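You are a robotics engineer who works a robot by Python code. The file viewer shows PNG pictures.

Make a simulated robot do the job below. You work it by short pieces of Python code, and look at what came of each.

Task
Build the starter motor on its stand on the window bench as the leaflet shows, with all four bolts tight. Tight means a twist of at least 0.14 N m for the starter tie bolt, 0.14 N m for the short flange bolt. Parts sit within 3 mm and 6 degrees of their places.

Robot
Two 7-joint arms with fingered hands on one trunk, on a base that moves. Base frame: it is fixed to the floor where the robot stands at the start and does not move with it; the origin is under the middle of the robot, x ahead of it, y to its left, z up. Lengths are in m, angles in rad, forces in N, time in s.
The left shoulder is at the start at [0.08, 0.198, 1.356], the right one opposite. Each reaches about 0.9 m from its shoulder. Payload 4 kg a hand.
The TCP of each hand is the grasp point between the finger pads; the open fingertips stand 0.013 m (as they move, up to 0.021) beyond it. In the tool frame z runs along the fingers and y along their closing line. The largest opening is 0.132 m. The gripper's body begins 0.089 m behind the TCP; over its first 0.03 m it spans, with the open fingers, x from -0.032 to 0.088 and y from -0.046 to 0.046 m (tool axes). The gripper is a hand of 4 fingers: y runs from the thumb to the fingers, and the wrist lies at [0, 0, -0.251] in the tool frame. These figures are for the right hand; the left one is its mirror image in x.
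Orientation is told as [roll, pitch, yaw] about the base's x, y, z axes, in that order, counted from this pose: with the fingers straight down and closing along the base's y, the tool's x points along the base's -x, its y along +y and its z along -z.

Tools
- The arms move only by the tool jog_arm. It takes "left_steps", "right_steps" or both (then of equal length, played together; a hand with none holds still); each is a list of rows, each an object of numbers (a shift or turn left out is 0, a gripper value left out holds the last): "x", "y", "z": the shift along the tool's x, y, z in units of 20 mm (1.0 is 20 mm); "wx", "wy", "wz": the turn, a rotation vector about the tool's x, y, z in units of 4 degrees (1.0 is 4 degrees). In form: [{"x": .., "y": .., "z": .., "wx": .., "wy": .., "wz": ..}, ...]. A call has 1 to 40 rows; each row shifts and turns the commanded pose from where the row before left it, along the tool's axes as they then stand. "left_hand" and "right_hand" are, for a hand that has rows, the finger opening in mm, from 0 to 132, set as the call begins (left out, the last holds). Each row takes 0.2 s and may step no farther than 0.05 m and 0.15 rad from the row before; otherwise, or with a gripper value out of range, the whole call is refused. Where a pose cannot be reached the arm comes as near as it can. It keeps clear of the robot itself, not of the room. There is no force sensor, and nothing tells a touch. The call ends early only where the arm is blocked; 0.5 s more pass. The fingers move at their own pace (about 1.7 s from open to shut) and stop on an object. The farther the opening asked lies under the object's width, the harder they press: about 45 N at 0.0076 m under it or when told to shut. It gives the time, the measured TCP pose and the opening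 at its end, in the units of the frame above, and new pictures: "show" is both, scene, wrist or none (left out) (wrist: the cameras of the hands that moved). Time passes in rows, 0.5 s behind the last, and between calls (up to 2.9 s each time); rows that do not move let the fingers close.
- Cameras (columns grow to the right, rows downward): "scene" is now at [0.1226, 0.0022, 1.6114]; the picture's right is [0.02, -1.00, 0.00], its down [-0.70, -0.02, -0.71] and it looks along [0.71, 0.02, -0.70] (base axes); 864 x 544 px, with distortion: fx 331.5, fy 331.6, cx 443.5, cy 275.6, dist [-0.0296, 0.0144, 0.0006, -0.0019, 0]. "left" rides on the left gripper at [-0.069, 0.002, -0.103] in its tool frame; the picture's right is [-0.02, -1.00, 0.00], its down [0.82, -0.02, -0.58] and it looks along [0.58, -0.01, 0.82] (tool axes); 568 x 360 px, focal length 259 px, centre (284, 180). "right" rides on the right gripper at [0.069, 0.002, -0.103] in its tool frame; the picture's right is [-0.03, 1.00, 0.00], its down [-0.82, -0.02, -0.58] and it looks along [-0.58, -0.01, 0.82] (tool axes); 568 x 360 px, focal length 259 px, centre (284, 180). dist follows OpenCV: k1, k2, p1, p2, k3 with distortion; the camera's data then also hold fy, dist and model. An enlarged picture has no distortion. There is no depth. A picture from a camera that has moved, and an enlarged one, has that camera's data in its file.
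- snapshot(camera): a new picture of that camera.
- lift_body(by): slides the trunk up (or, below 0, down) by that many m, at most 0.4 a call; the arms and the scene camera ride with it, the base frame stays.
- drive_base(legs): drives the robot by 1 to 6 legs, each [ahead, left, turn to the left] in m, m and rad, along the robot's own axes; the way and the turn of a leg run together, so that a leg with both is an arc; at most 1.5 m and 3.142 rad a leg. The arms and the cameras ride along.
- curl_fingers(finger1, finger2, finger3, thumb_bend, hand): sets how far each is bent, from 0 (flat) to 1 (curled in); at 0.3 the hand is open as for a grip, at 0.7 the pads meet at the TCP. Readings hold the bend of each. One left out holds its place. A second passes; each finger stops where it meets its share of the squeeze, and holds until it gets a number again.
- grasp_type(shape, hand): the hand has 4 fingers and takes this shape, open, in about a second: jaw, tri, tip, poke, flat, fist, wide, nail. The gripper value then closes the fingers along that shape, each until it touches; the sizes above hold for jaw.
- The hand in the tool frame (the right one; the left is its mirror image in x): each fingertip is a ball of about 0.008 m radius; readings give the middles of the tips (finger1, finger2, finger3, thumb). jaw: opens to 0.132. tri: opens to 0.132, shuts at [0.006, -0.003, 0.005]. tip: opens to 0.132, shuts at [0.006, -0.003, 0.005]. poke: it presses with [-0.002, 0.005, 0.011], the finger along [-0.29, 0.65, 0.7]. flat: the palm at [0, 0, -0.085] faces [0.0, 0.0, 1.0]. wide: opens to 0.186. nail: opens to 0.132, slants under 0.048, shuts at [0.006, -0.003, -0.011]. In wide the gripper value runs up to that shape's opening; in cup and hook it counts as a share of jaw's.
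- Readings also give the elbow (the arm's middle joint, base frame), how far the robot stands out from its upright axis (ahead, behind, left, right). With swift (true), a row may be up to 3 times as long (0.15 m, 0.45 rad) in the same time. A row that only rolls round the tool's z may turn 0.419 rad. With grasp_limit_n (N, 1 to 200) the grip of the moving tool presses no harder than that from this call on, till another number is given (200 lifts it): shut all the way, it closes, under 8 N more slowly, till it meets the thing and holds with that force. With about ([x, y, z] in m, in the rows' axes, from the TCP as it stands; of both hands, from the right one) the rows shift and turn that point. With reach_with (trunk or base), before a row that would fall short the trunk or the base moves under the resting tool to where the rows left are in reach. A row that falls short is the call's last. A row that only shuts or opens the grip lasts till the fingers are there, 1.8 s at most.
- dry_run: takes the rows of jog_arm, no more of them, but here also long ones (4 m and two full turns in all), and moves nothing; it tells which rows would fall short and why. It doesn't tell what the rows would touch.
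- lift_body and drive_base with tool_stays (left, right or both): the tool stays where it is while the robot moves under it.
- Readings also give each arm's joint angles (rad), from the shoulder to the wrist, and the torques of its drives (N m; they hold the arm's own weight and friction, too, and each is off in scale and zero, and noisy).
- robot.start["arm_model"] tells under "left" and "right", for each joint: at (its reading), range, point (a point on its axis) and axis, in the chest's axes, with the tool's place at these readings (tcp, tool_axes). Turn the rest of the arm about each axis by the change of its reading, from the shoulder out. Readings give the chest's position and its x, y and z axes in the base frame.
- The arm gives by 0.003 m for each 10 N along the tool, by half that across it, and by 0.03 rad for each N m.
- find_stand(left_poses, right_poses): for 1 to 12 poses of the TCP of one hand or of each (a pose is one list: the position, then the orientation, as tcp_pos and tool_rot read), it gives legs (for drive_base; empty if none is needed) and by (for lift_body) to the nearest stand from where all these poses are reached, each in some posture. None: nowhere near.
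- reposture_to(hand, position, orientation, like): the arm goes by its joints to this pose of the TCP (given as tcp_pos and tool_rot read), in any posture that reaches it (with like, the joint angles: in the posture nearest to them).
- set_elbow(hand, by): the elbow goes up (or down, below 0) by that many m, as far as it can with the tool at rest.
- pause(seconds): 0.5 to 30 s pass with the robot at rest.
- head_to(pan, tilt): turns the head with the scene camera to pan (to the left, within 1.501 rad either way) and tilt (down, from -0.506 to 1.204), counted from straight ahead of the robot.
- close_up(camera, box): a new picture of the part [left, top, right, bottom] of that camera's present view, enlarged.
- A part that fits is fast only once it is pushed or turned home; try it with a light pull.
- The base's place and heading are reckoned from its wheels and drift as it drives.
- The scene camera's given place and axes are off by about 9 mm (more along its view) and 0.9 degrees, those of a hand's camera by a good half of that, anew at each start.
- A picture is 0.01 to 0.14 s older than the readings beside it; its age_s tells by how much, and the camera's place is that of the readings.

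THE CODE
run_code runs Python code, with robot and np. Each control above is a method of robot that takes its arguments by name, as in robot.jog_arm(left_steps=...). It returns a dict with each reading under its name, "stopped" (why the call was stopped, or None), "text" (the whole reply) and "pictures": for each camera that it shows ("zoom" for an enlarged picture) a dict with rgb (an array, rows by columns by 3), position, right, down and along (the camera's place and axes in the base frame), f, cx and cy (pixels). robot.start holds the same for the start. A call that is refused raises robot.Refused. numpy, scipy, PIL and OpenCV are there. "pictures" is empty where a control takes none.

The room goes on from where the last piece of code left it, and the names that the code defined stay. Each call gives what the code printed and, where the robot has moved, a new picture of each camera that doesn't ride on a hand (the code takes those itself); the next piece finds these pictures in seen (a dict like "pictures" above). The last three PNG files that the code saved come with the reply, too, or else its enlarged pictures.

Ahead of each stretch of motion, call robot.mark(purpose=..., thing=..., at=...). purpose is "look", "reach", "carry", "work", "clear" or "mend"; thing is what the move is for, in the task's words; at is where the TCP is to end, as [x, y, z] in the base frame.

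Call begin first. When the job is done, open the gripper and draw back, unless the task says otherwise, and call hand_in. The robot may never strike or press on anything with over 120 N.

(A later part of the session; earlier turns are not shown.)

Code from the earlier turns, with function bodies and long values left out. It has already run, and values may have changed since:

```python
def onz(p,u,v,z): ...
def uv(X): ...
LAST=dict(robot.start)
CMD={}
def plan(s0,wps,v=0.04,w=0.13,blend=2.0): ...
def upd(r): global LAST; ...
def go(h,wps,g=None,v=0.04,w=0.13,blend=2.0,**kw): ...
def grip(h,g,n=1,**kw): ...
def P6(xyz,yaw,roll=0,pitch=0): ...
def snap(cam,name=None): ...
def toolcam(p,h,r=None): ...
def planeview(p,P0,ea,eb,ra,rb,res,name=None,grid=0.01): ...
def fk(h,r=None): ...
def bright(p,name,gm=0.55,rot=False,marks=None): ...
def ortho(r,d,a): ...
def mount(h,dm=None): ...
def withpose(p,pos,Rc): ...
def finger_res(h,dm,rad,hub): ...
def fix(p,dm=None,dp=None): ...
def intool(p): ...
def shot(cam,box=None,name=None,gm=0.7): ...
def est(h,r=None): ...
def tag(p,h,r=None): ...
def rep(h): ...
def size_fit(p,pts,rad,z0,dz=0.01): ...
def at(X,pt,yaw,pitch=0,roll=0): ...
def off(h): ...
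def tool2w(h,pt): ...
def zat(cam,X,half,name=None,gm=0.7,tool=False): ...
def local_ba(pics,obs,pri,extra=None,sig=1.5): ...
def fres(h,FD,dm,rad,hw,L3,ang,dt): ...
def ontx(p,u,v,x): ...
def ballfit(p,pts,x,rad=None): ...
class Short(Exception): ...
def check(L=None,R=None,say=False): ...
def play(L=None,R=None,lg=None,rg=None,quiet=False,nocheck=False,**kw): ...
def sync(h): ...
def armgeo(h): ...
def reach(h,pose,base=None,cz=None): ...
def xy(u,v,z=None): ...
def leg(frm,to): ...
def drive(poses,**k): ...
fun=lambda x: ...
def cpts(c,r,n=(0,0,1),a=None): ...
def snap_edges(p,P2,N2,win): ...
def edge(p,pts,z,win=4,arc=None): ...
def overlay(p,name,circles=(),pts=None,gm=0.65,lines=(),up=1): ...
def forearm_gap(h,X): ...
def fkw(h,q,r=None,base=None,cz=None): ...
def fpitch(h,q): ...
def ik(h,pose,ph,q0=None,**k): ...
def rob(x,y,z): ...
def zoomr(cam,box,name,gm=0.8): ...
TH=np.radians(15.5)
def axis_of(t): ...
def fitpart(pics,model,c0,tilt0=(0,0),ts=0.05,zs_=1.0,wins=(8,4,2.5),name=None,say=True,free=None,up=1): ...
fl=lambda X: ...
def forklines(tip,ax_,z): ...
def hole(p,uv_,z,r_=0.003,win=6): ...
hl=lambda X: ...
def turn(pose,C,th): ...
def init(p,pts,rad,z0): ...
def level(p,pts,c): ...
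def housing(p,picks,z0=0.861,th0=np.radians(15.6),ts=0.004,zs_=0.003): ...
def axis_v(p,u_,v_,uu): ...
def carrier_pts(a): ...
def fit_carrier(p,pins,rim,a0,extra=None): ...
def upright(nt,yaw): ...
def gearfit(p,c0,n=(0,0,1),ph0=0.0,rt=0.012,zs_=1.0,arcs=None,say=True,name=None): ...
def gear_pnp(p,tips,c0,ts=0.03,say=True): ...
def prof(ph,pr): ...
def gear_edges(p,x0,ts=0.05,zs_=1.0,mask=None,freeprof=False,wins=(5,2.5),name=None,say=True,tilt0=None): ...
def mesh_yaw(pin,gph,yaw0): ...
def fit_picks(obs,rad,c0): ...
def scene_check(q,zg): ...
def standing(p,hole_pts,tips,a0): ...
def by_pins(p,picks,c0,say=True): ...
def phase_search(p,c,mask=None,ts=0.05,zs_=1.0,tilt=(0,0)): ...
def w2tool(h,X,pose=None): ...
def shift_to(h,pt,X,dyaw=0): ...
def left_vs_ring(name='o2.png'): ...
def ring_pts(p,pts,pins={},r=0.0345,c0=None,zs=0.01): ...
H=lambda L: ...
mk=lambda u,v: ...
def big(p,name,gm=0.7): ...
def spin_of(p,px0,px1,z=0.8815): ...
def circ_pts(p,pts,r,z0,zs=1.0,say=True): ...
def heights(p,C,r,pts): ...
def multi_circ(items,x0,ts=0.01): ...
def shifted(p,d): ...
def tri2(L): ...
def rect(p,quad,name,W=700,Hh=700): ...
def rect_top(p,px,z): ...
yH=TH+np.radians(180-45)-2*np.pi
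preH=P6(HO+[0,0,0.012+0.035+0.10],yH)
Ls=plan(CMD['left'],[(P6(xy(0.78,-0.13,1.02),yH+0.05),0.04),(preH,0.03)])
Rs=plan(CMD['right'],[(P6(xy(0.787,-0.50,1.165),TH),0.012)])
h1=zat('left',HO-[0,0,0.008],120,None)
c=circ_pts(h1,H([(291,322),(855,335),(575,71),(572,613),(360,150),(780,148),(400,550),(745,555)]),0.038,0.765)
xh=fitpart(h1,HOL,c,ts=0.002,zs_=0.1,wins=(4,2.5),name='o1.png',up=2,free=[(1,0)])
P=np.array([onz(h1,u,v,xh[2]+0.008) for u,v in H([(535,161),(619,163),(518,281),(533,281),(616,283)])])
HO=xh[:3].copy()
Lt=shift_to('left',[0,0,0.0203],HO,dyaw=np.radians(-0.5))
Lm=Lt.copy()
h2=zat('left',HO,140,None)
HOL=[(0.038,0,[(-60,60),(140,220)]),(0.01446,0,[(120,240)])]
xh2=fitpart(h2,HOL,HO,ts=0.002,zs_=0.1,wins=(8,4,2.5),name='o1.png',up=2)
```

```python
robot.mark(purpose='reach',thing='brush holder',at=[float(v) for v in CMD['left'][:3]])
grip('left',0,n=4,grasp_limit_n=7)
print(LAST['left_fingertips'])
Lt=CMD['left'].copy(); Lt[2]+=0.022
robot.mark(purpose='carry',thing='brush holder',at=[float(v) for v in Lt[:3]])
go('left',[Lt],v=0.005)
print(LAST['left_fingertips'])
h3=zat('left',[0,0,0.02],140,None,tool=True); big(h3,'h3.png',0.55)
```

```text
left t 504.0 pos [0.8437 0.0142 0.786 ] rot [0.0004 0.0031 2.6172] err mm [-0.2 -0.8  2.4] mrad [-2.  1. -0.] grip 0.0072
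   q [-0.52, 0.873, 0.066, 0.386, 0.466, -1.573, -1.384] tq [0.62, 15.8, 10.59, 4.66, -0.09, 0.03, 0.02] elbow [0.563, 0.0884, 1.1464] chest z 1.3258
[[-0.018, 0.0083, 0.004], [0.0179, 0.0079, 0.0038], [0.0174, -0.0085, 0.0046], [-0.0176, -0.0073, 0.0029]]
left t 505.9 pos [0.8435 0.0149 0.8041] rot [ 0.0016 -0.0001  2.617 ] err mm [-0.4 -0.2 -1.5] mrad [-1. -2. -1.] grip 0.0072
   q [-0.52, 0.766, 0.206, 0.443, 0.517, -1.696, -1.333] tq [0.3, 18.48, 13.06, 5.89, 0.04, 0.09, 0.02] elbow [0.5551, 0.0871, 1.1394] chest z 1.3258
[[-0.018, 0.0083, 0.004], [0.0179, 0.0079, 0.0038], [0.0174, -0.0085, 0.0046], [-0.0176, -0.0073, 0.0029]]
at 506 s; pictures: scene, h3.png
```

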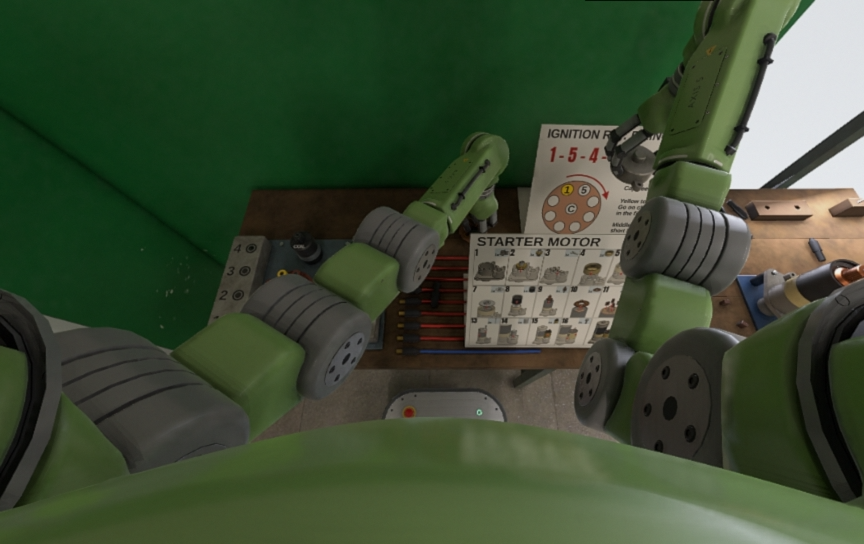

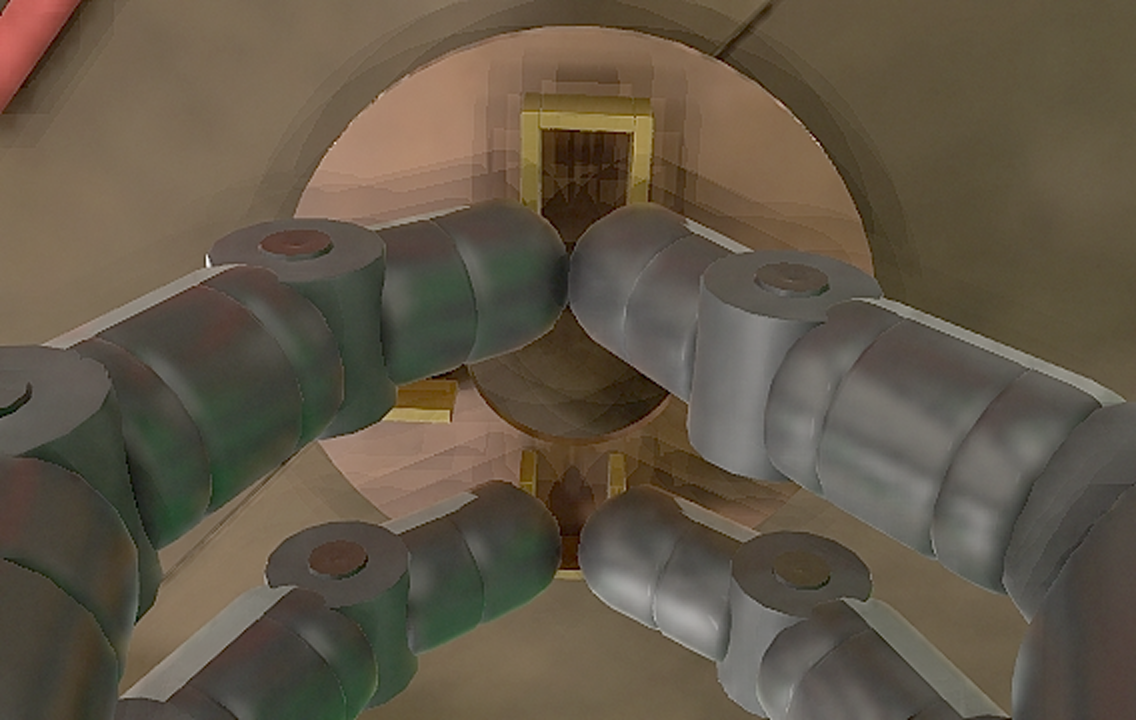

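```python
c=circ_pts(h3,H([(585,26),(430,65),(330,150),(297,205),(740,65),(830,160),(873,270),(320,450),(365,510),(770,520)]),0.038,0.782)
HOL=[(0.038,0,[(-75,75)]),(0.01446,0,[(130,230)])]
xh3=fitpart(h3,HOL,c,ts=0.02,zs_=0.1,wins=(4,2.5),name='o1.png',up=2); Htool=w2tool('left',xh3[:3]); print(Htool)
P=np.array([onz(h3,u,v,xh3[2]+0.008) for u,v in H([(522,110),(653,114)])]); d=xh3[:3]-P.mean(0); print(np.degrees(np.arctan2(d[1],d[0])-TH),np.degrees(est('left')[5]-TH-np.pi))
```

```text
circle [0.843  0.016  0.7836] [ 0.4  -0.14 -0.4  -0.35  0.82 -0.24 -0.46 -0.28  0.73 -0.14]
fit [0.8432 0.016  0.7821] tilt deg [-0.65 -0.89] free [] inliers 72/76 rms 0.52
[-0.0008 -0.0008  0.022 ]
-46.534544508715776 -45.55450006586272
at 506 s; pictures: o1.png
```

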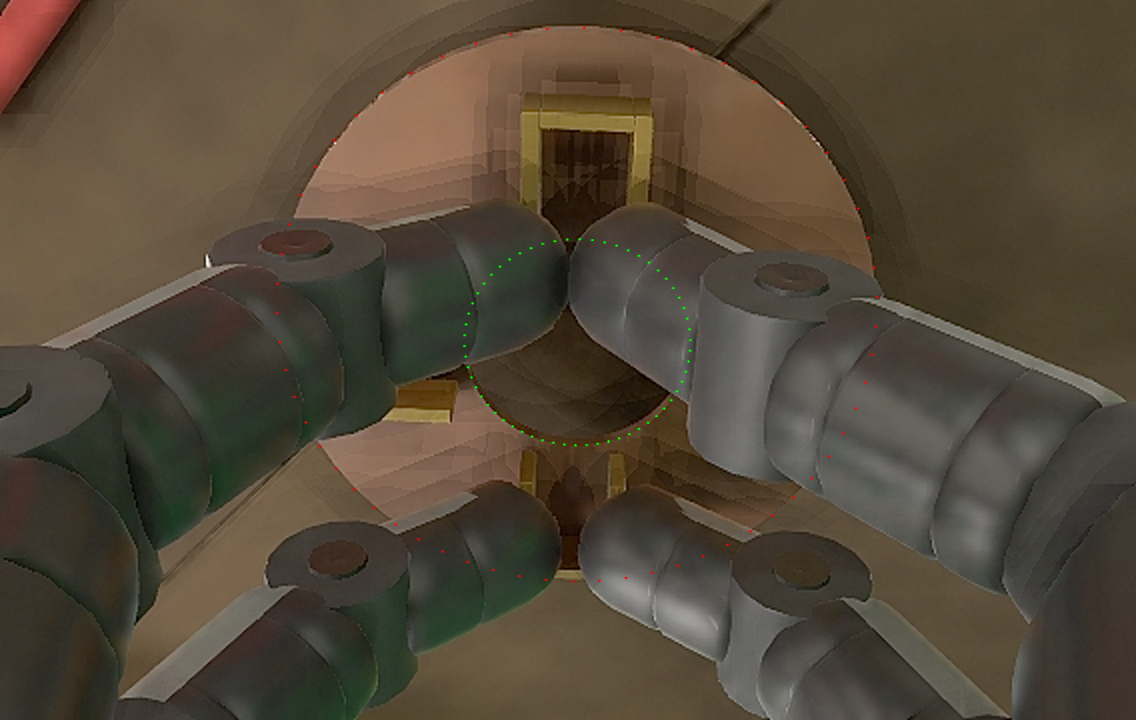

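```python
Hyaw=np.radians(-1.0)
LC1=zat('scene',xy(0.67,-0.177,1.02),30,'LC1.png',0.55)
robot.mark(purpose='carry',thing='brush holder',at=[0.828,-0.7305,1.03])
upd(robot.lift_body(by=0.10)); sync('left'); sync('right')
b0=np.array(LAST['robot x, y, heading']); bu,bv=uv(b0[:2])
yy=CMD['left'][5]
m0=CMD['left'].copy(); m0[2]+=0.04; m0[:2]=xy(0.805,-0.185)
go('left',[(m0,0.015),(P6(xy(0.74,-0.07,1.03),yy),0.028),(P6(xy(bu+0.34,bv+0.07,1.06),yy),0.028)],blend=3)
print(LAST['left_fingertips'])
h3=zat('left',[0,0,0.02],140,None,tool=True)
xh3=fitpart(h3,HOL,tool2w('left',Htool),ts=0.02,zs_=0.1,wins=(4,2.5),name='o1.png',up=1); print(w2tool('left',xh3[:3]))
```

```text
left t 512.5 pos [0.5729 0.1005 1.0591] rot [ 0.0016 -0.0019  2.6162] err mm [-2.3  0.1 -0.9] mrad [ 2. -2. -1.] grip 0.0071
   q [-0.461, -0.929, 1.618, 1.332, 1.173, -2.726, -0.737] tq [0.53, 3.28, 12.49, 6.54, 0.02, 0.0, 0.05] elbow [0.2857, 0.1529, 1.2116] chest z 1.4174
[[-0.018, 0.0083, 0.004], [0.0179, 0.0079, 0.0038], [0.0174, -0.0085, 0.0046], [-0.0176, -0.0073, 0.0029]]
fit [0.5727 0.1015 1.0348] tilt deg [-0.06 -0.13] free [] inliers 75/84 rms 0.30
[-0.0006 -0.0008  0.0243]
at 512 s; pictures: scene, LC1.png, o1.png
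```

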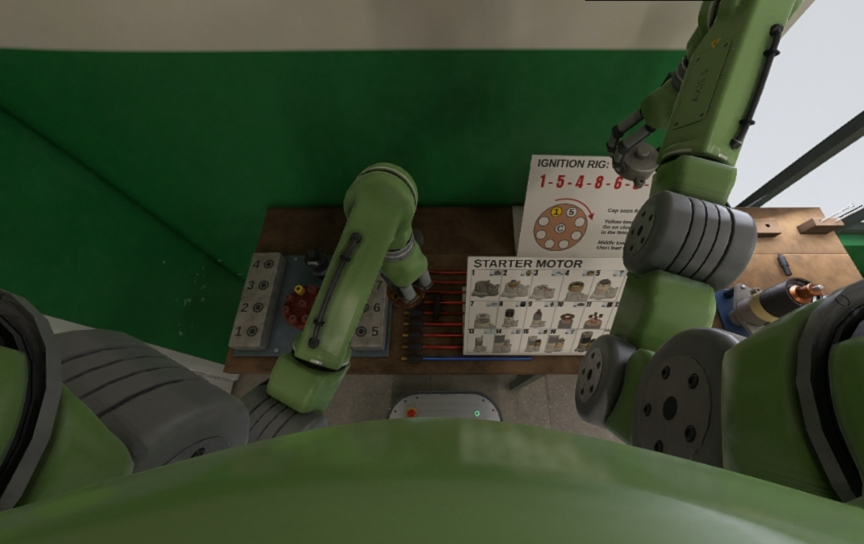

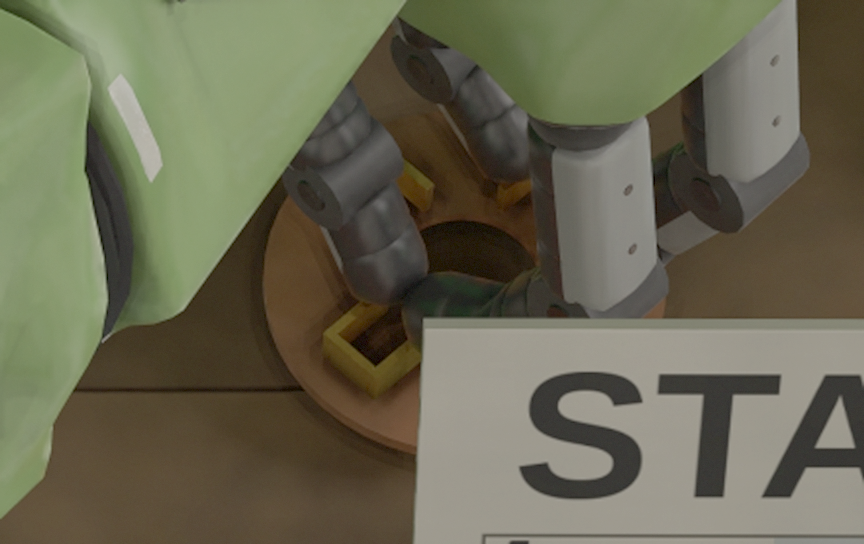

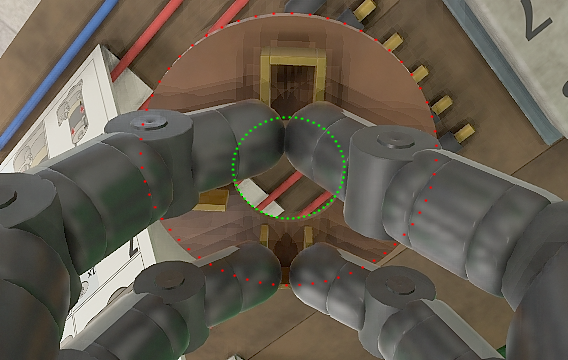

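```python
robot.mark(purpose='carry',thing='brush holder',at=[0.828,-0.7305,1.03])
drive([np.r_[xy(0.12,-0.19),TH],np.r_[xy(0.12,-0.74),TH],np.r_[xy(0.235,-0.82),TH]])
print(LAST['left_fingertips'],LAST['right_fingertips'])
h3=zat('left',[0,0,0.02],140,'h3.png',0.55,tool=True)
s1=zat('scene',[0.826,-0.73,0.955],40,'s1.png',0.55)
LC2=zat('scene',xy(0.67,-0.177,1.02),30,'LC2.png',0.55)
```

```text
[[-0.12115662490464281, -0.0630115075124576, -0.0004739659408787844], [-8.883815358792647e-18, -0.5499999999999999, 0.0], [0.11500000000000002, -0.08000000000000002, 0.0]] -> [0.4437, -0.718, 0.269] [ 0.2357 -0.8105] None
[[-0.018, 0.0083, 0.004], [0.0179, 0.0079, 0.0038], [0.0174, -0.0085, 0.0046], [-0.0176, -0.0073, 0.0029]] [[0.0177, 0.0363, 0.0052], [-0.0181, 0.0402, 0.0054], [-0.0188, -0.0409, 0.0045], [0.017, -0.0369, 0.0055]]
at 518 s; pictures: scene, h3.png, s1.png, LC2.png
```

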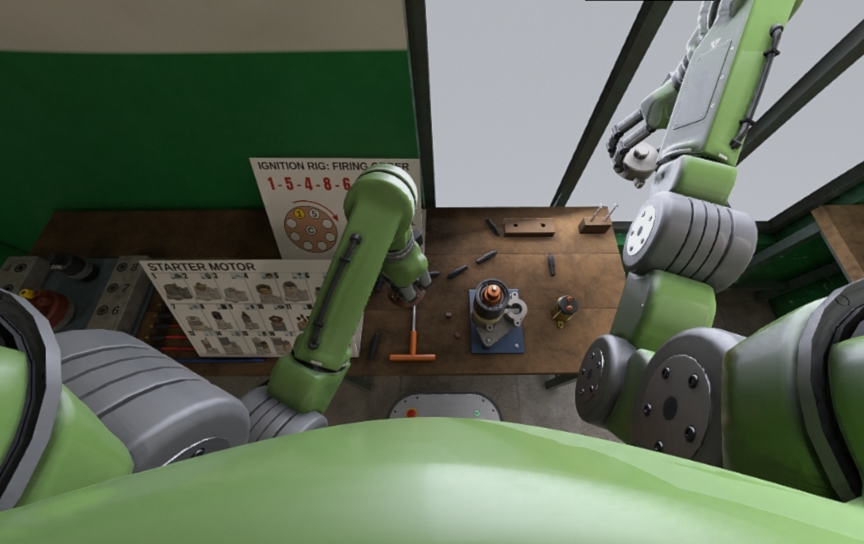

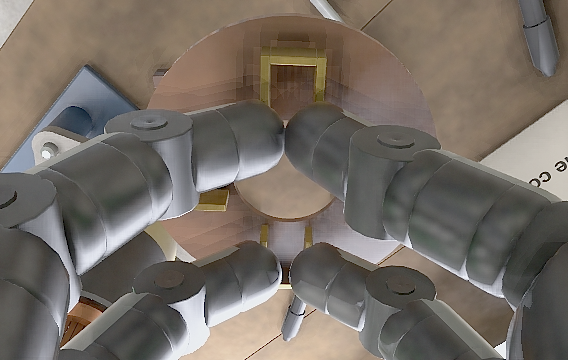

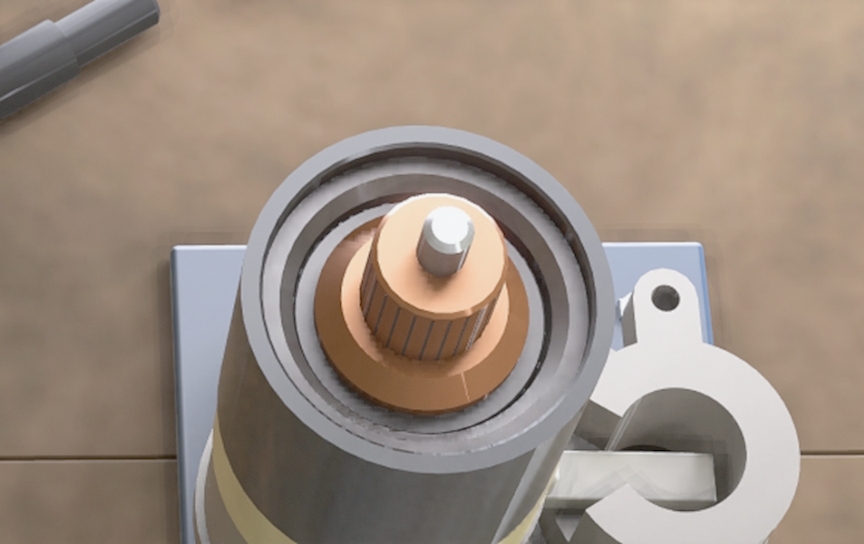

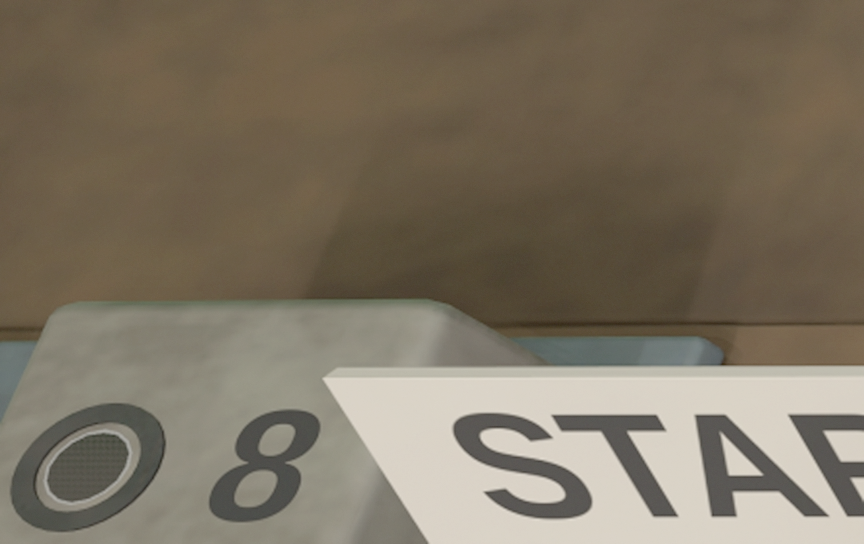

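```python
X=tri2([(LC1,(424,319)),(LC2,(334,367))]); print('leaflet corner',uv(X[:2]),X[2]); LEAFTOP=np.r_[uv(X[:2]),X[2]]
c=circ_pts(s1,[(242,275),(613,320),(420,126),(430,472),(300,170),(560,185),(300,425),(560,420)],0.038,0.9595,zs=1e-5)
xs=fitpart(s1,[(0.038,0,None)],c,ts=0.001,zs_=0.0001,wins=(5,2.5))
print(onz(s1,449,226,0.9965))
s2=zat('scene',xy(0.60,-0.97,0.86),45,'s2.png',0.55)
print(LAST['robot x, y, heading'],LAST['chest position'])
```

```text
tri [0.6763 0.0056 1.0288] [array([ 1.5, 23.7]), array([ -4. , -20.6])]
leaflet corner [ 0.6532 -0.1754] 1.0287599135221464
circle [ 0.8193 -0.7305  0.9595] [-0.26  0.26 -0.04 -0.3  -0.82  0.26  0.74 -1.09]
fit [ 0.8195 -0.7307  0.9595] tilt deg [-0.   -0.01] free [] inliers 88/120 rms 0.46
[ 0.8198 -0.73    0.9965]
[0.4437, -0.718, 0.269] [0.4484, -0.7189, 1.4171]
at 518 s; pictures: s2.png
```

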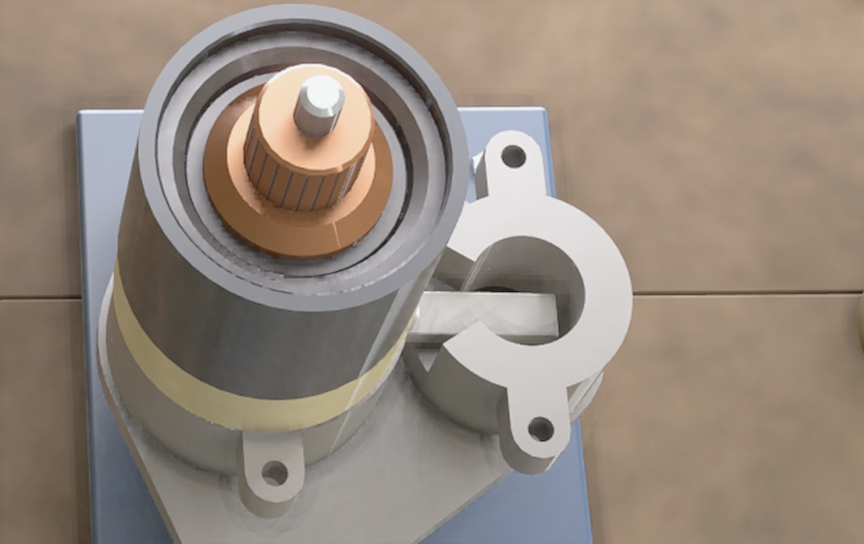

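```python
a=onz(s2,513,156,0.860); b=onz(s2,541,429,0.860); t=onz(s2,274.5,473,0.860); d=a-b
HEAD=np.arctan2(d[1],d[0]); print(np.degrees(HEAD),np.linalg.norm(d),(a+b)/2,t)
sb=(a+b)/2; d2=xs[:2]-sb[:2]; print(np.degrees(np.arctan2(d2[1],d2[0]))-90,np.linalg.norm(d2)); d3=xs[:2]-t[:2]; print(np.degrees(np.arctan2(d3[1],d3[0])),np.linalg.norm(d3))
YH=np.r_[xs[:2]+[0.002,-0.001],0.9595]
Htool=np.array([-0.0007,-0.0008,0.0225])
yH2=HEAD+np.radians(180-45)-2*np.pi-Hyaw
hovH=at(YH+[0,0,0.037+0.013],Htool,yH2); hovH[:3]-=[0.002,-0.001,-0.001]
robot.mark(purpose='carry',thing='brush holder',at=[float(v) for v in hovH[:3]])
go('left',[(hovH+[0,0,0.015,0,0,0],0.028),(hovH,0.007)],blend=3)
h4=zat('left',[0,0,0.04],150,None,tool=True); big(h4,'h4.png',0.55)
s1=zat('scene',[0.82,-0.73,0.975],40,'s1.png',0.55)
```

```text
15.653238306406694 0.0745310900033224 [ 0.838  -0.7998  0.86  ] [ 0.7731 -0.7465  0.86  ]
14.961506152086358 0.07158469705707805
18.791965732813498 0.04906932841970328
left t 521.4 pos [ 0.8173 -0.7327  1.0331] rot [0.0031 0.0025 2.6449] err mm [-2.4 -1.   0.1] mrad [ 3.  2. -2.] grip 0.0071
   q [-0.838, -0.302, 1.401, 0.84, 0.997, -2.512, -0.501] tq [0.47, 8.82, 14.27, 6.42, -0.01, 0.12, 0.1] elbow [0.5659, -0.5692, 1.2094] chest z 1.4135
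at 521 s; pictures: scene, h4.png, s1.png
```

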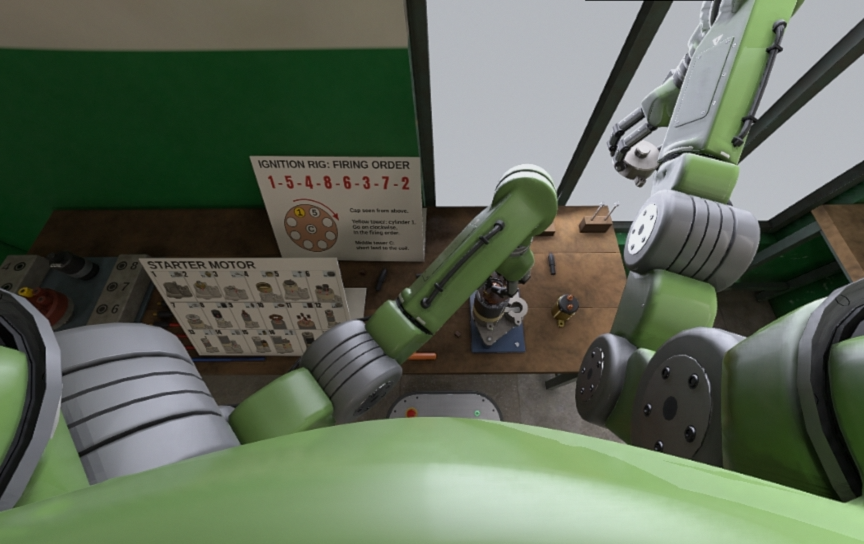

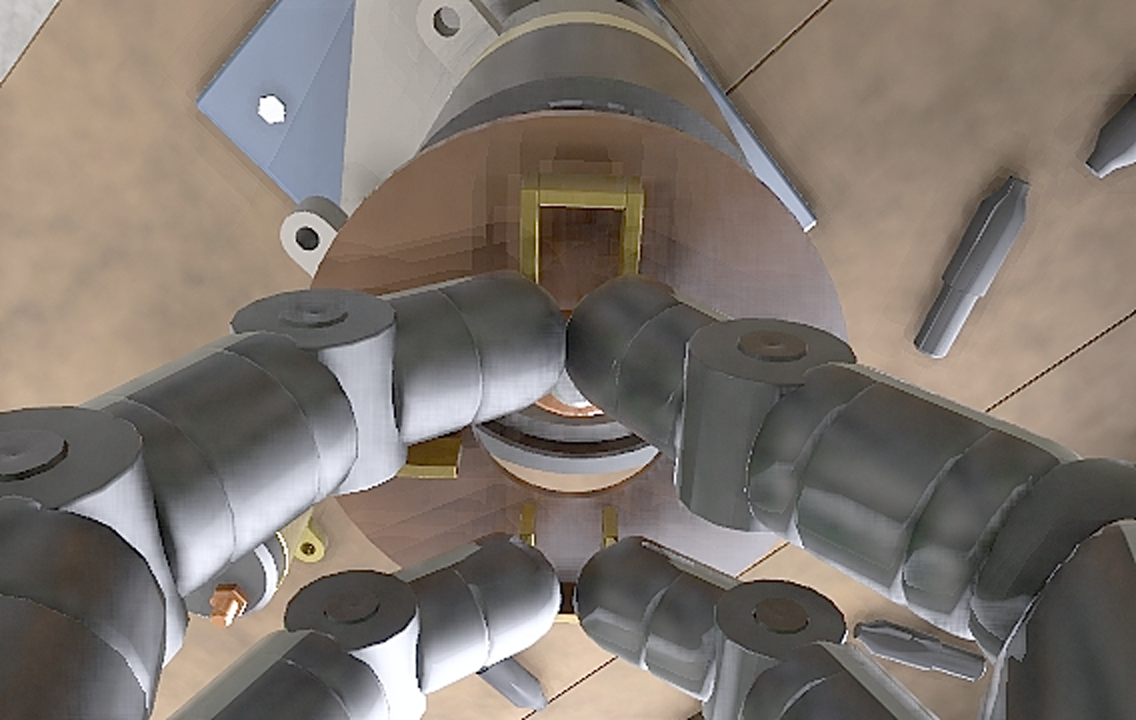

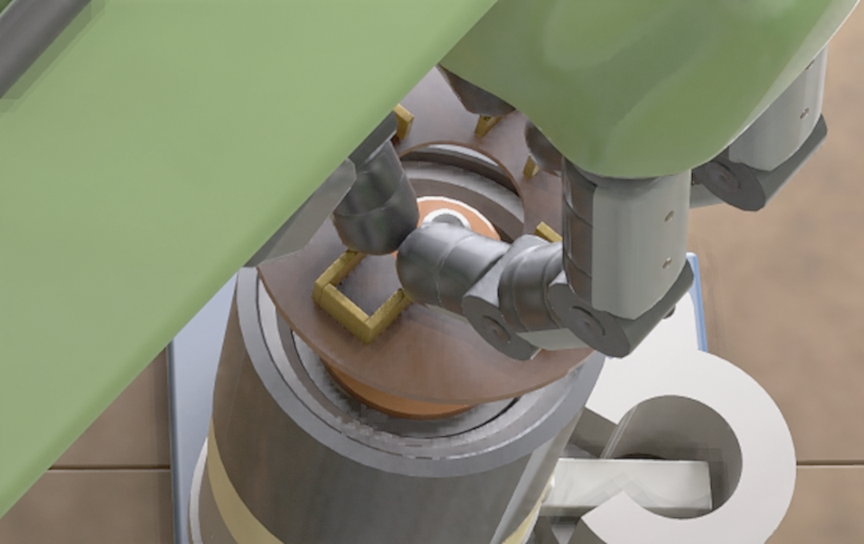

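```python
h5=zat('left',[0,0,0.055],80,None,tool=True)
c=circ_pts(h4,H([(575,76),(490,94),(445,122),(670,95),(715,123),(570,474),(515,463),(635,461)]),0.038,0.9595)
xY=fitpart([h4],[(0.038,0,[(-40,40),(165,195)]),(0.038,-0.069,[(-40,40)]),(0.038,-0.099,[(-35,35)])],c,ts=0.002,zs_=0.002,wins=(4,2),name='o1.png',up=2)
g=tool2w('left',Htool); print((g-xY[:3])*1000)
overlay(h5,'o2.png',[(xY[:3]+[0,0,0.037-0.015],0.01345,np.array([0,0,1.])),(xY[:3]+[0,0,0.037],0.0034,np.array([0,0,1.])),(g,0.01446,np.array([0,0,1.])),(g,0.038,np.array([0,0,1.])),(xY[:3],0.038,np.array([0,0,1.]))],up=2)
```

```text
circle [ 0.8217 -0.7336  0.9553] [-0.29 -0.11 -0.04  0.11  0.36  0.51  0.19 -0.77]
fit [ 0.8221 -0.7335  0.9554] tilt deg [-0.03 -0.06] free [] inliers 65/68 rms 0.35
[-4.9718  1.7529 55.1971]
at 521 s; pictures: o1.png, o2.png
```

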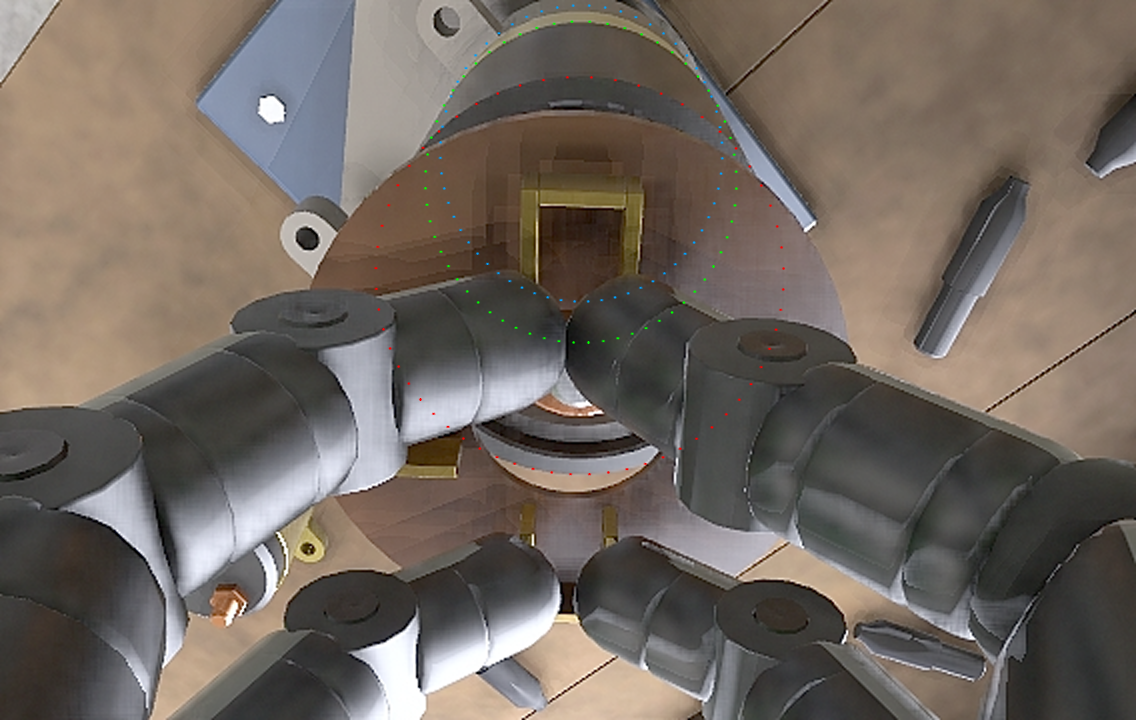

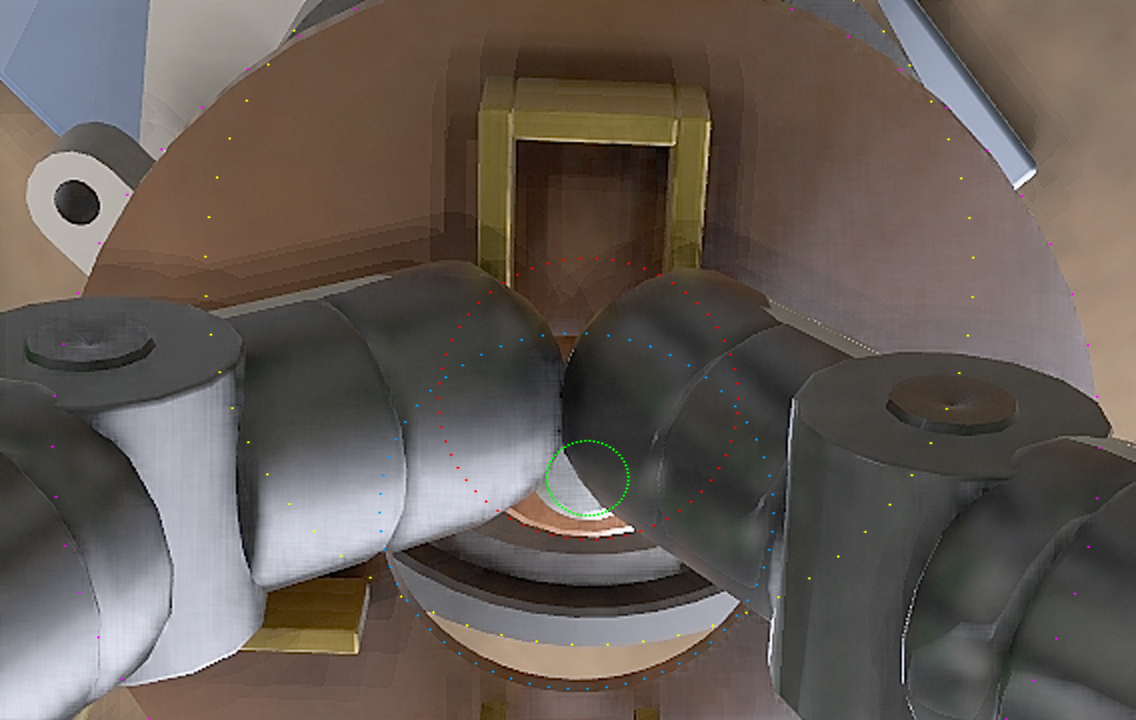

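```python
YH=np.array([0.8217,-0.7333,0.9570])
Lt=shift_to('left',Htool,YH+[0,0,0.023+0.010]); Lm=Lt.copy(); Lm[2]+=0.012
robot.mark(purpose='carry',thing='brush holder',at=[float(v) for v in Lt[:3]])
go('left',[(Lm,0.005),(Lt,0.005)])
h4=zat('left',[0,0,0.035],150,None,tool=True); h5=zat('left',[0,0,0.03],60,None,tool=True)
g=tool2w('left',Htool); print((g-YH)*1000)
Z=np.array([0,0,1.])
overlay(h5,'o2.png',[(YH+[0,0,0.022],0.01345,Z),(YH+[0,0,0.037],0.0034,Z),(g,0.01446,Z),(YH,0.038,Z)],up=2)
overlay(h4,'o1.png',[(YH,0.038,Z),(YH-[0,0,0.069],0.038,Z),(YH-[0,0,0.099],0.038,Z)],up=2)
s1=zat('scene',[0.82,-0.73,0.975],40,'s1.png',0.55)
```

```text
left t 523.3 pos [ 0.8223 -0.7342  1.0133] rot [0.0032 0.0032 2.6454] err mm [-2.  -1.   0.9] mrad [ 3.  3. -1.] grip 0.0071
   q [-0.834, -0.271, 1.318, 0.859, 0.944, -2.442, -0.557] tq [0.01, 9.46, 13.99, 6.5, 0.08, 0.01, -0.03] elbow [0.5677, -0.5704, 1.1992] chest z 1.4135
[ 0.4029 -0.003  33.7844]
at 523 s; pictures: scene, o2.png, o1.png, s1.png
```

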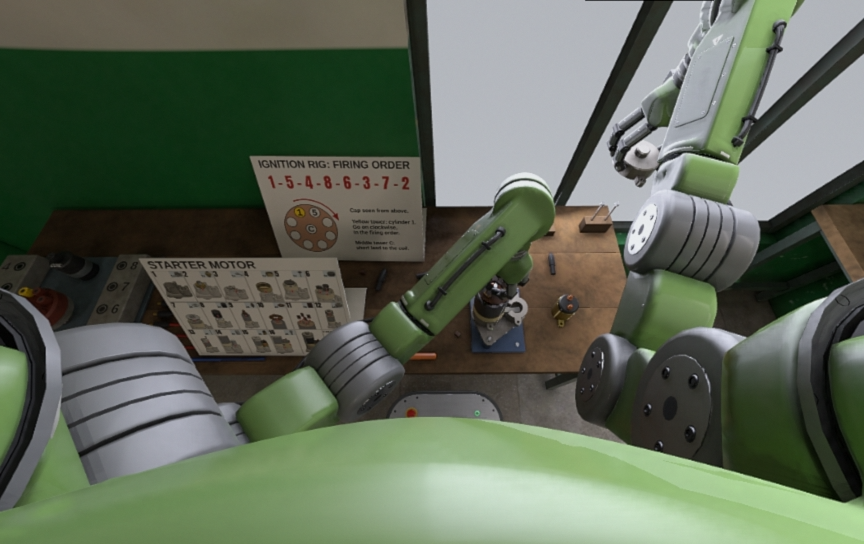

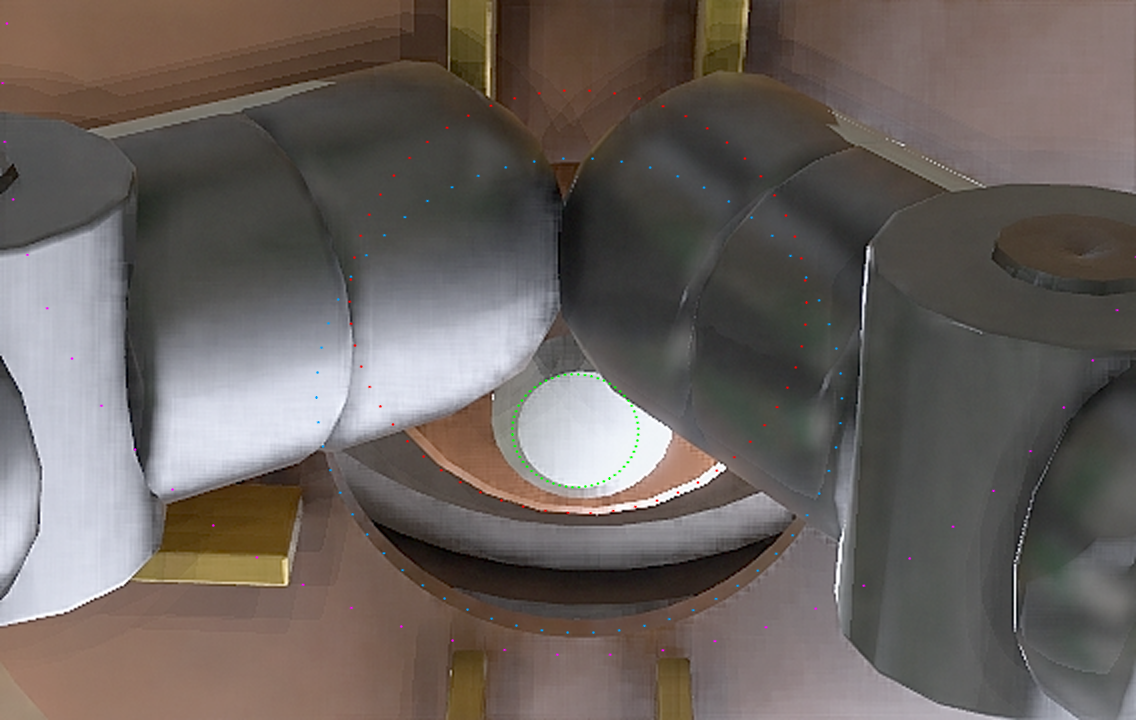

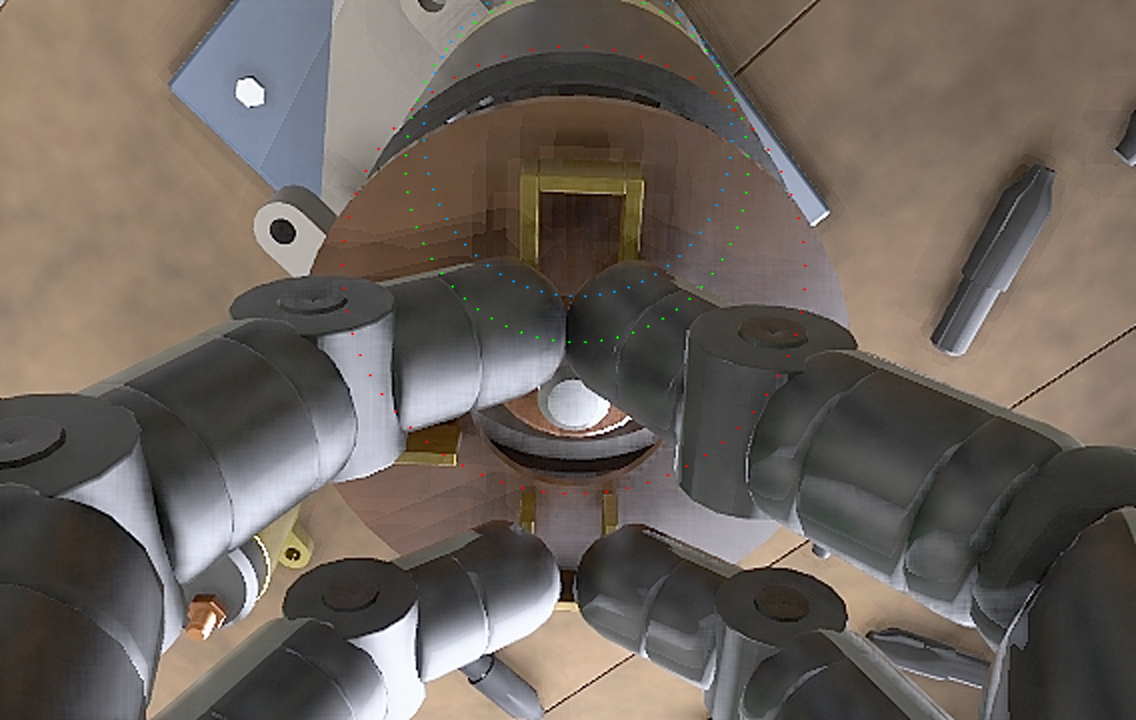

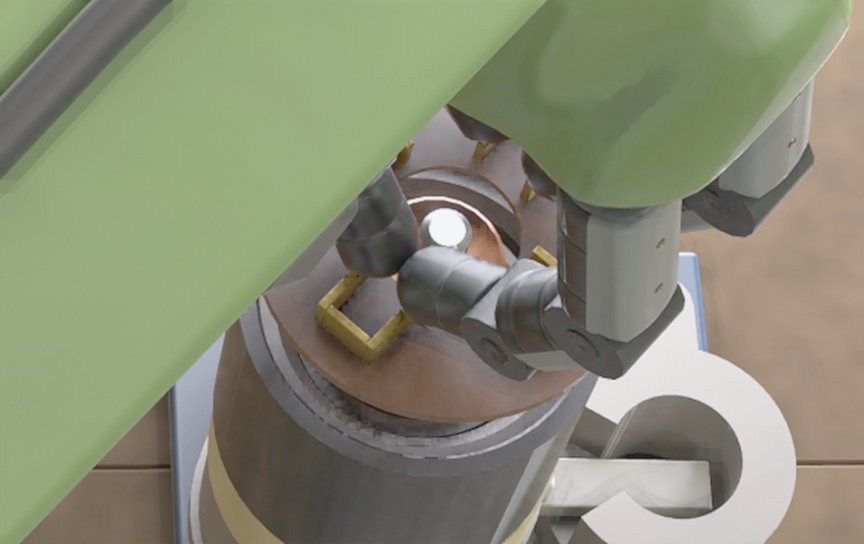

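```python
fdir=np.array([np.cos(yH2+np.pi),np.sin(yH2+np.pi),0]); print(fdir)
Lt=shift_to('left',Htool,YH+[0,0,0.0055]+0.0004*fdir); Lm=Lt.copy(); Lm[2]+=0.014
robot.mark(purpose='carry',thing='brush holder',at=[float(v) for v in Lt[:3]])
go('left',[(Lm,0.003),(Lt,0.004)])
print(LAST['left_fingertips'])
h4=zat('left',[0,0,0.02],140,None,tool=True)
g=tool2w('left',Htool); print((g-YH)*1000)
overlay(h4,'o1.png',[(YH,0.038,Z),(g,0.038,Z),(YH+[0,0,0.022],0.01345,Z),(YH+[0,0,0.037],0.0034,Z)],up=2)
s1=zat('scene',[0.82,-0.73,0.965],32,'s1.png',0.55)
```

```text
[ 0.8801 -0.4748  0.    ]
left t 526.0 pos [ 0.8238 -0.7349  0.9877] rot [0.0027 0.0045 2.6457] err mm [-0.5 -1.5  3.5] mrad [ 3.  5. -1.] grip 0.0077
   q [-0.834, -0.255, 1.23, 0.885, 0.88, -2.354, -0.62] tq [0.37, 8.34, 11.88, 5.39, -0.03, 0.18, 0.05] elbow [0.565, -0.5692, 1.187] chest z 1.4143
[[-0.018, 0.0083, 0.004], [0.0179, 0.0079, 0.0038], [0.0174, -0.0085, 0.0046], [-0.0185, -0.0072, 0.0032]]
[ 1.934  -0.6688  8.191 ]
at 526 s; pictures: scene, o1.png, s1.png
```

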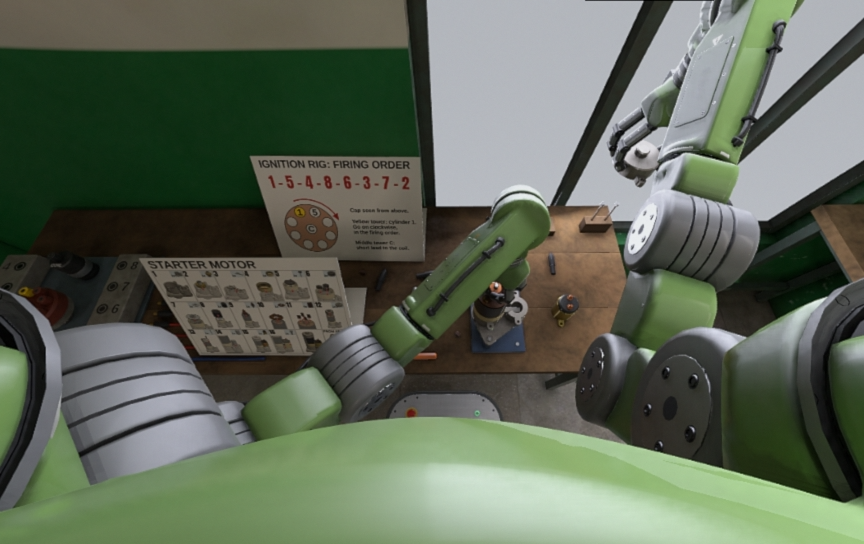

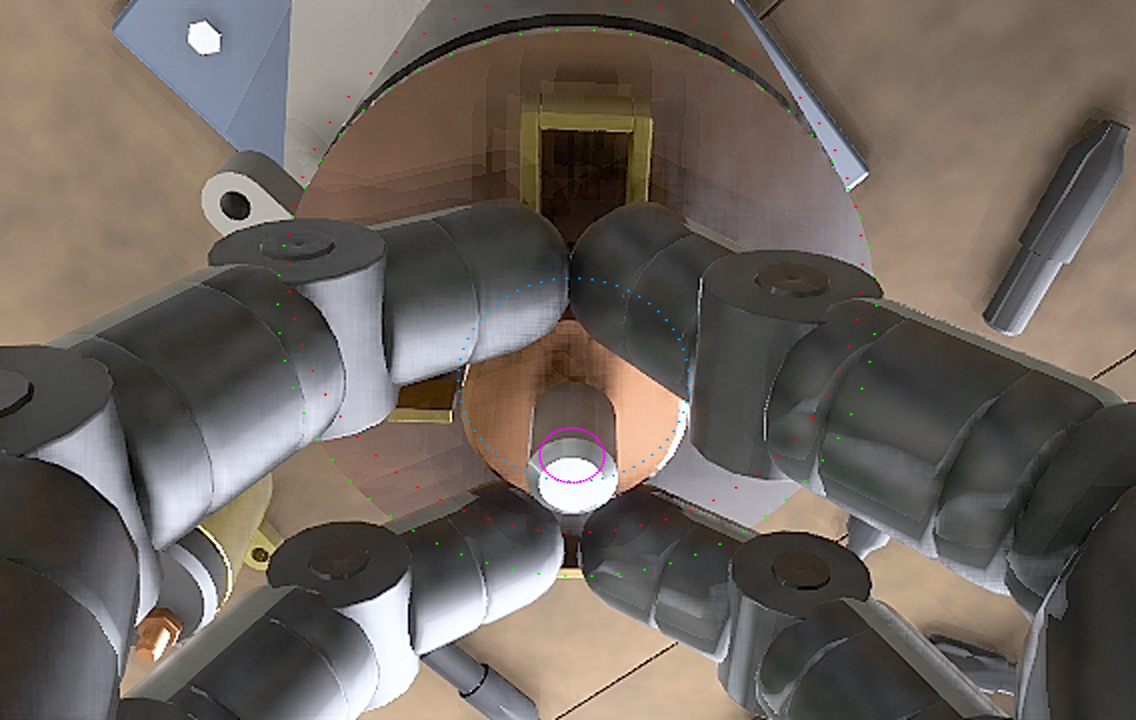

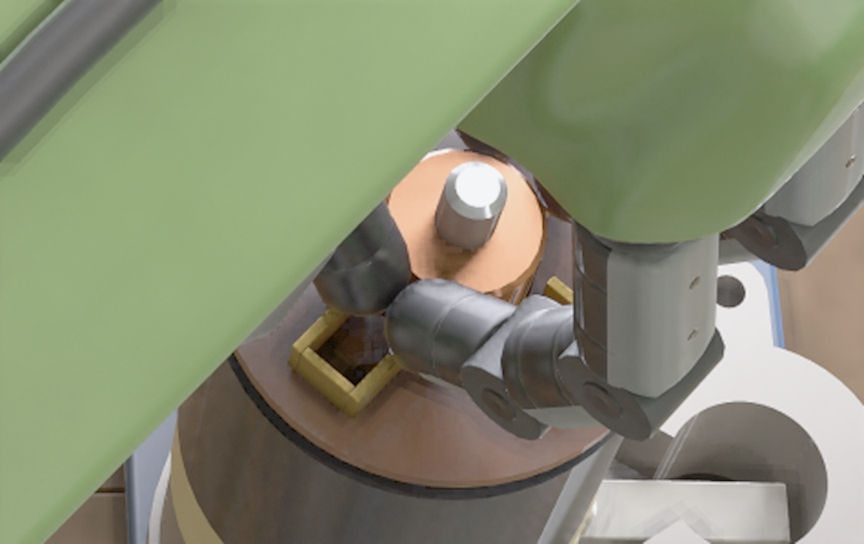

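```python
robot.mark(purpose='clear',thing='brush holder',at=[float(v) for v in CMD['left'][:3]+[0,0,0.04]])
Lt=CMD['left'].copy(); Lt[2]+=0.002
play(L=np.array([Lt]*2),lg=20)
h4=zat('left',[0,0,0.02],140,None,tool=True); big(h4,'h4.png',0.55)
s1=zat('scene',[0.82,-0.73,0.965],32,'s1.png',0.55)
```

```text
left t 527.6 pos [ 0.8227 -0.7336  0.9872] rot [0.0025 0.0026 2.645 ] err mm [-1.6 -0.1  1. ] mrad [ 3.  3. -2.] grip 0.0195
   q [-0.833, -0.258, 1.232, 0.885, 0.881, -2.356, -0.621] tq [0.07, 9.33, 13.72, 5.86, 0.08, -0.02, 0.1] elbow [0.5659, -0.5686, 1.1865] chest z 1.4141
at 528 s; pictures: scene, h4.png, s1.png
```

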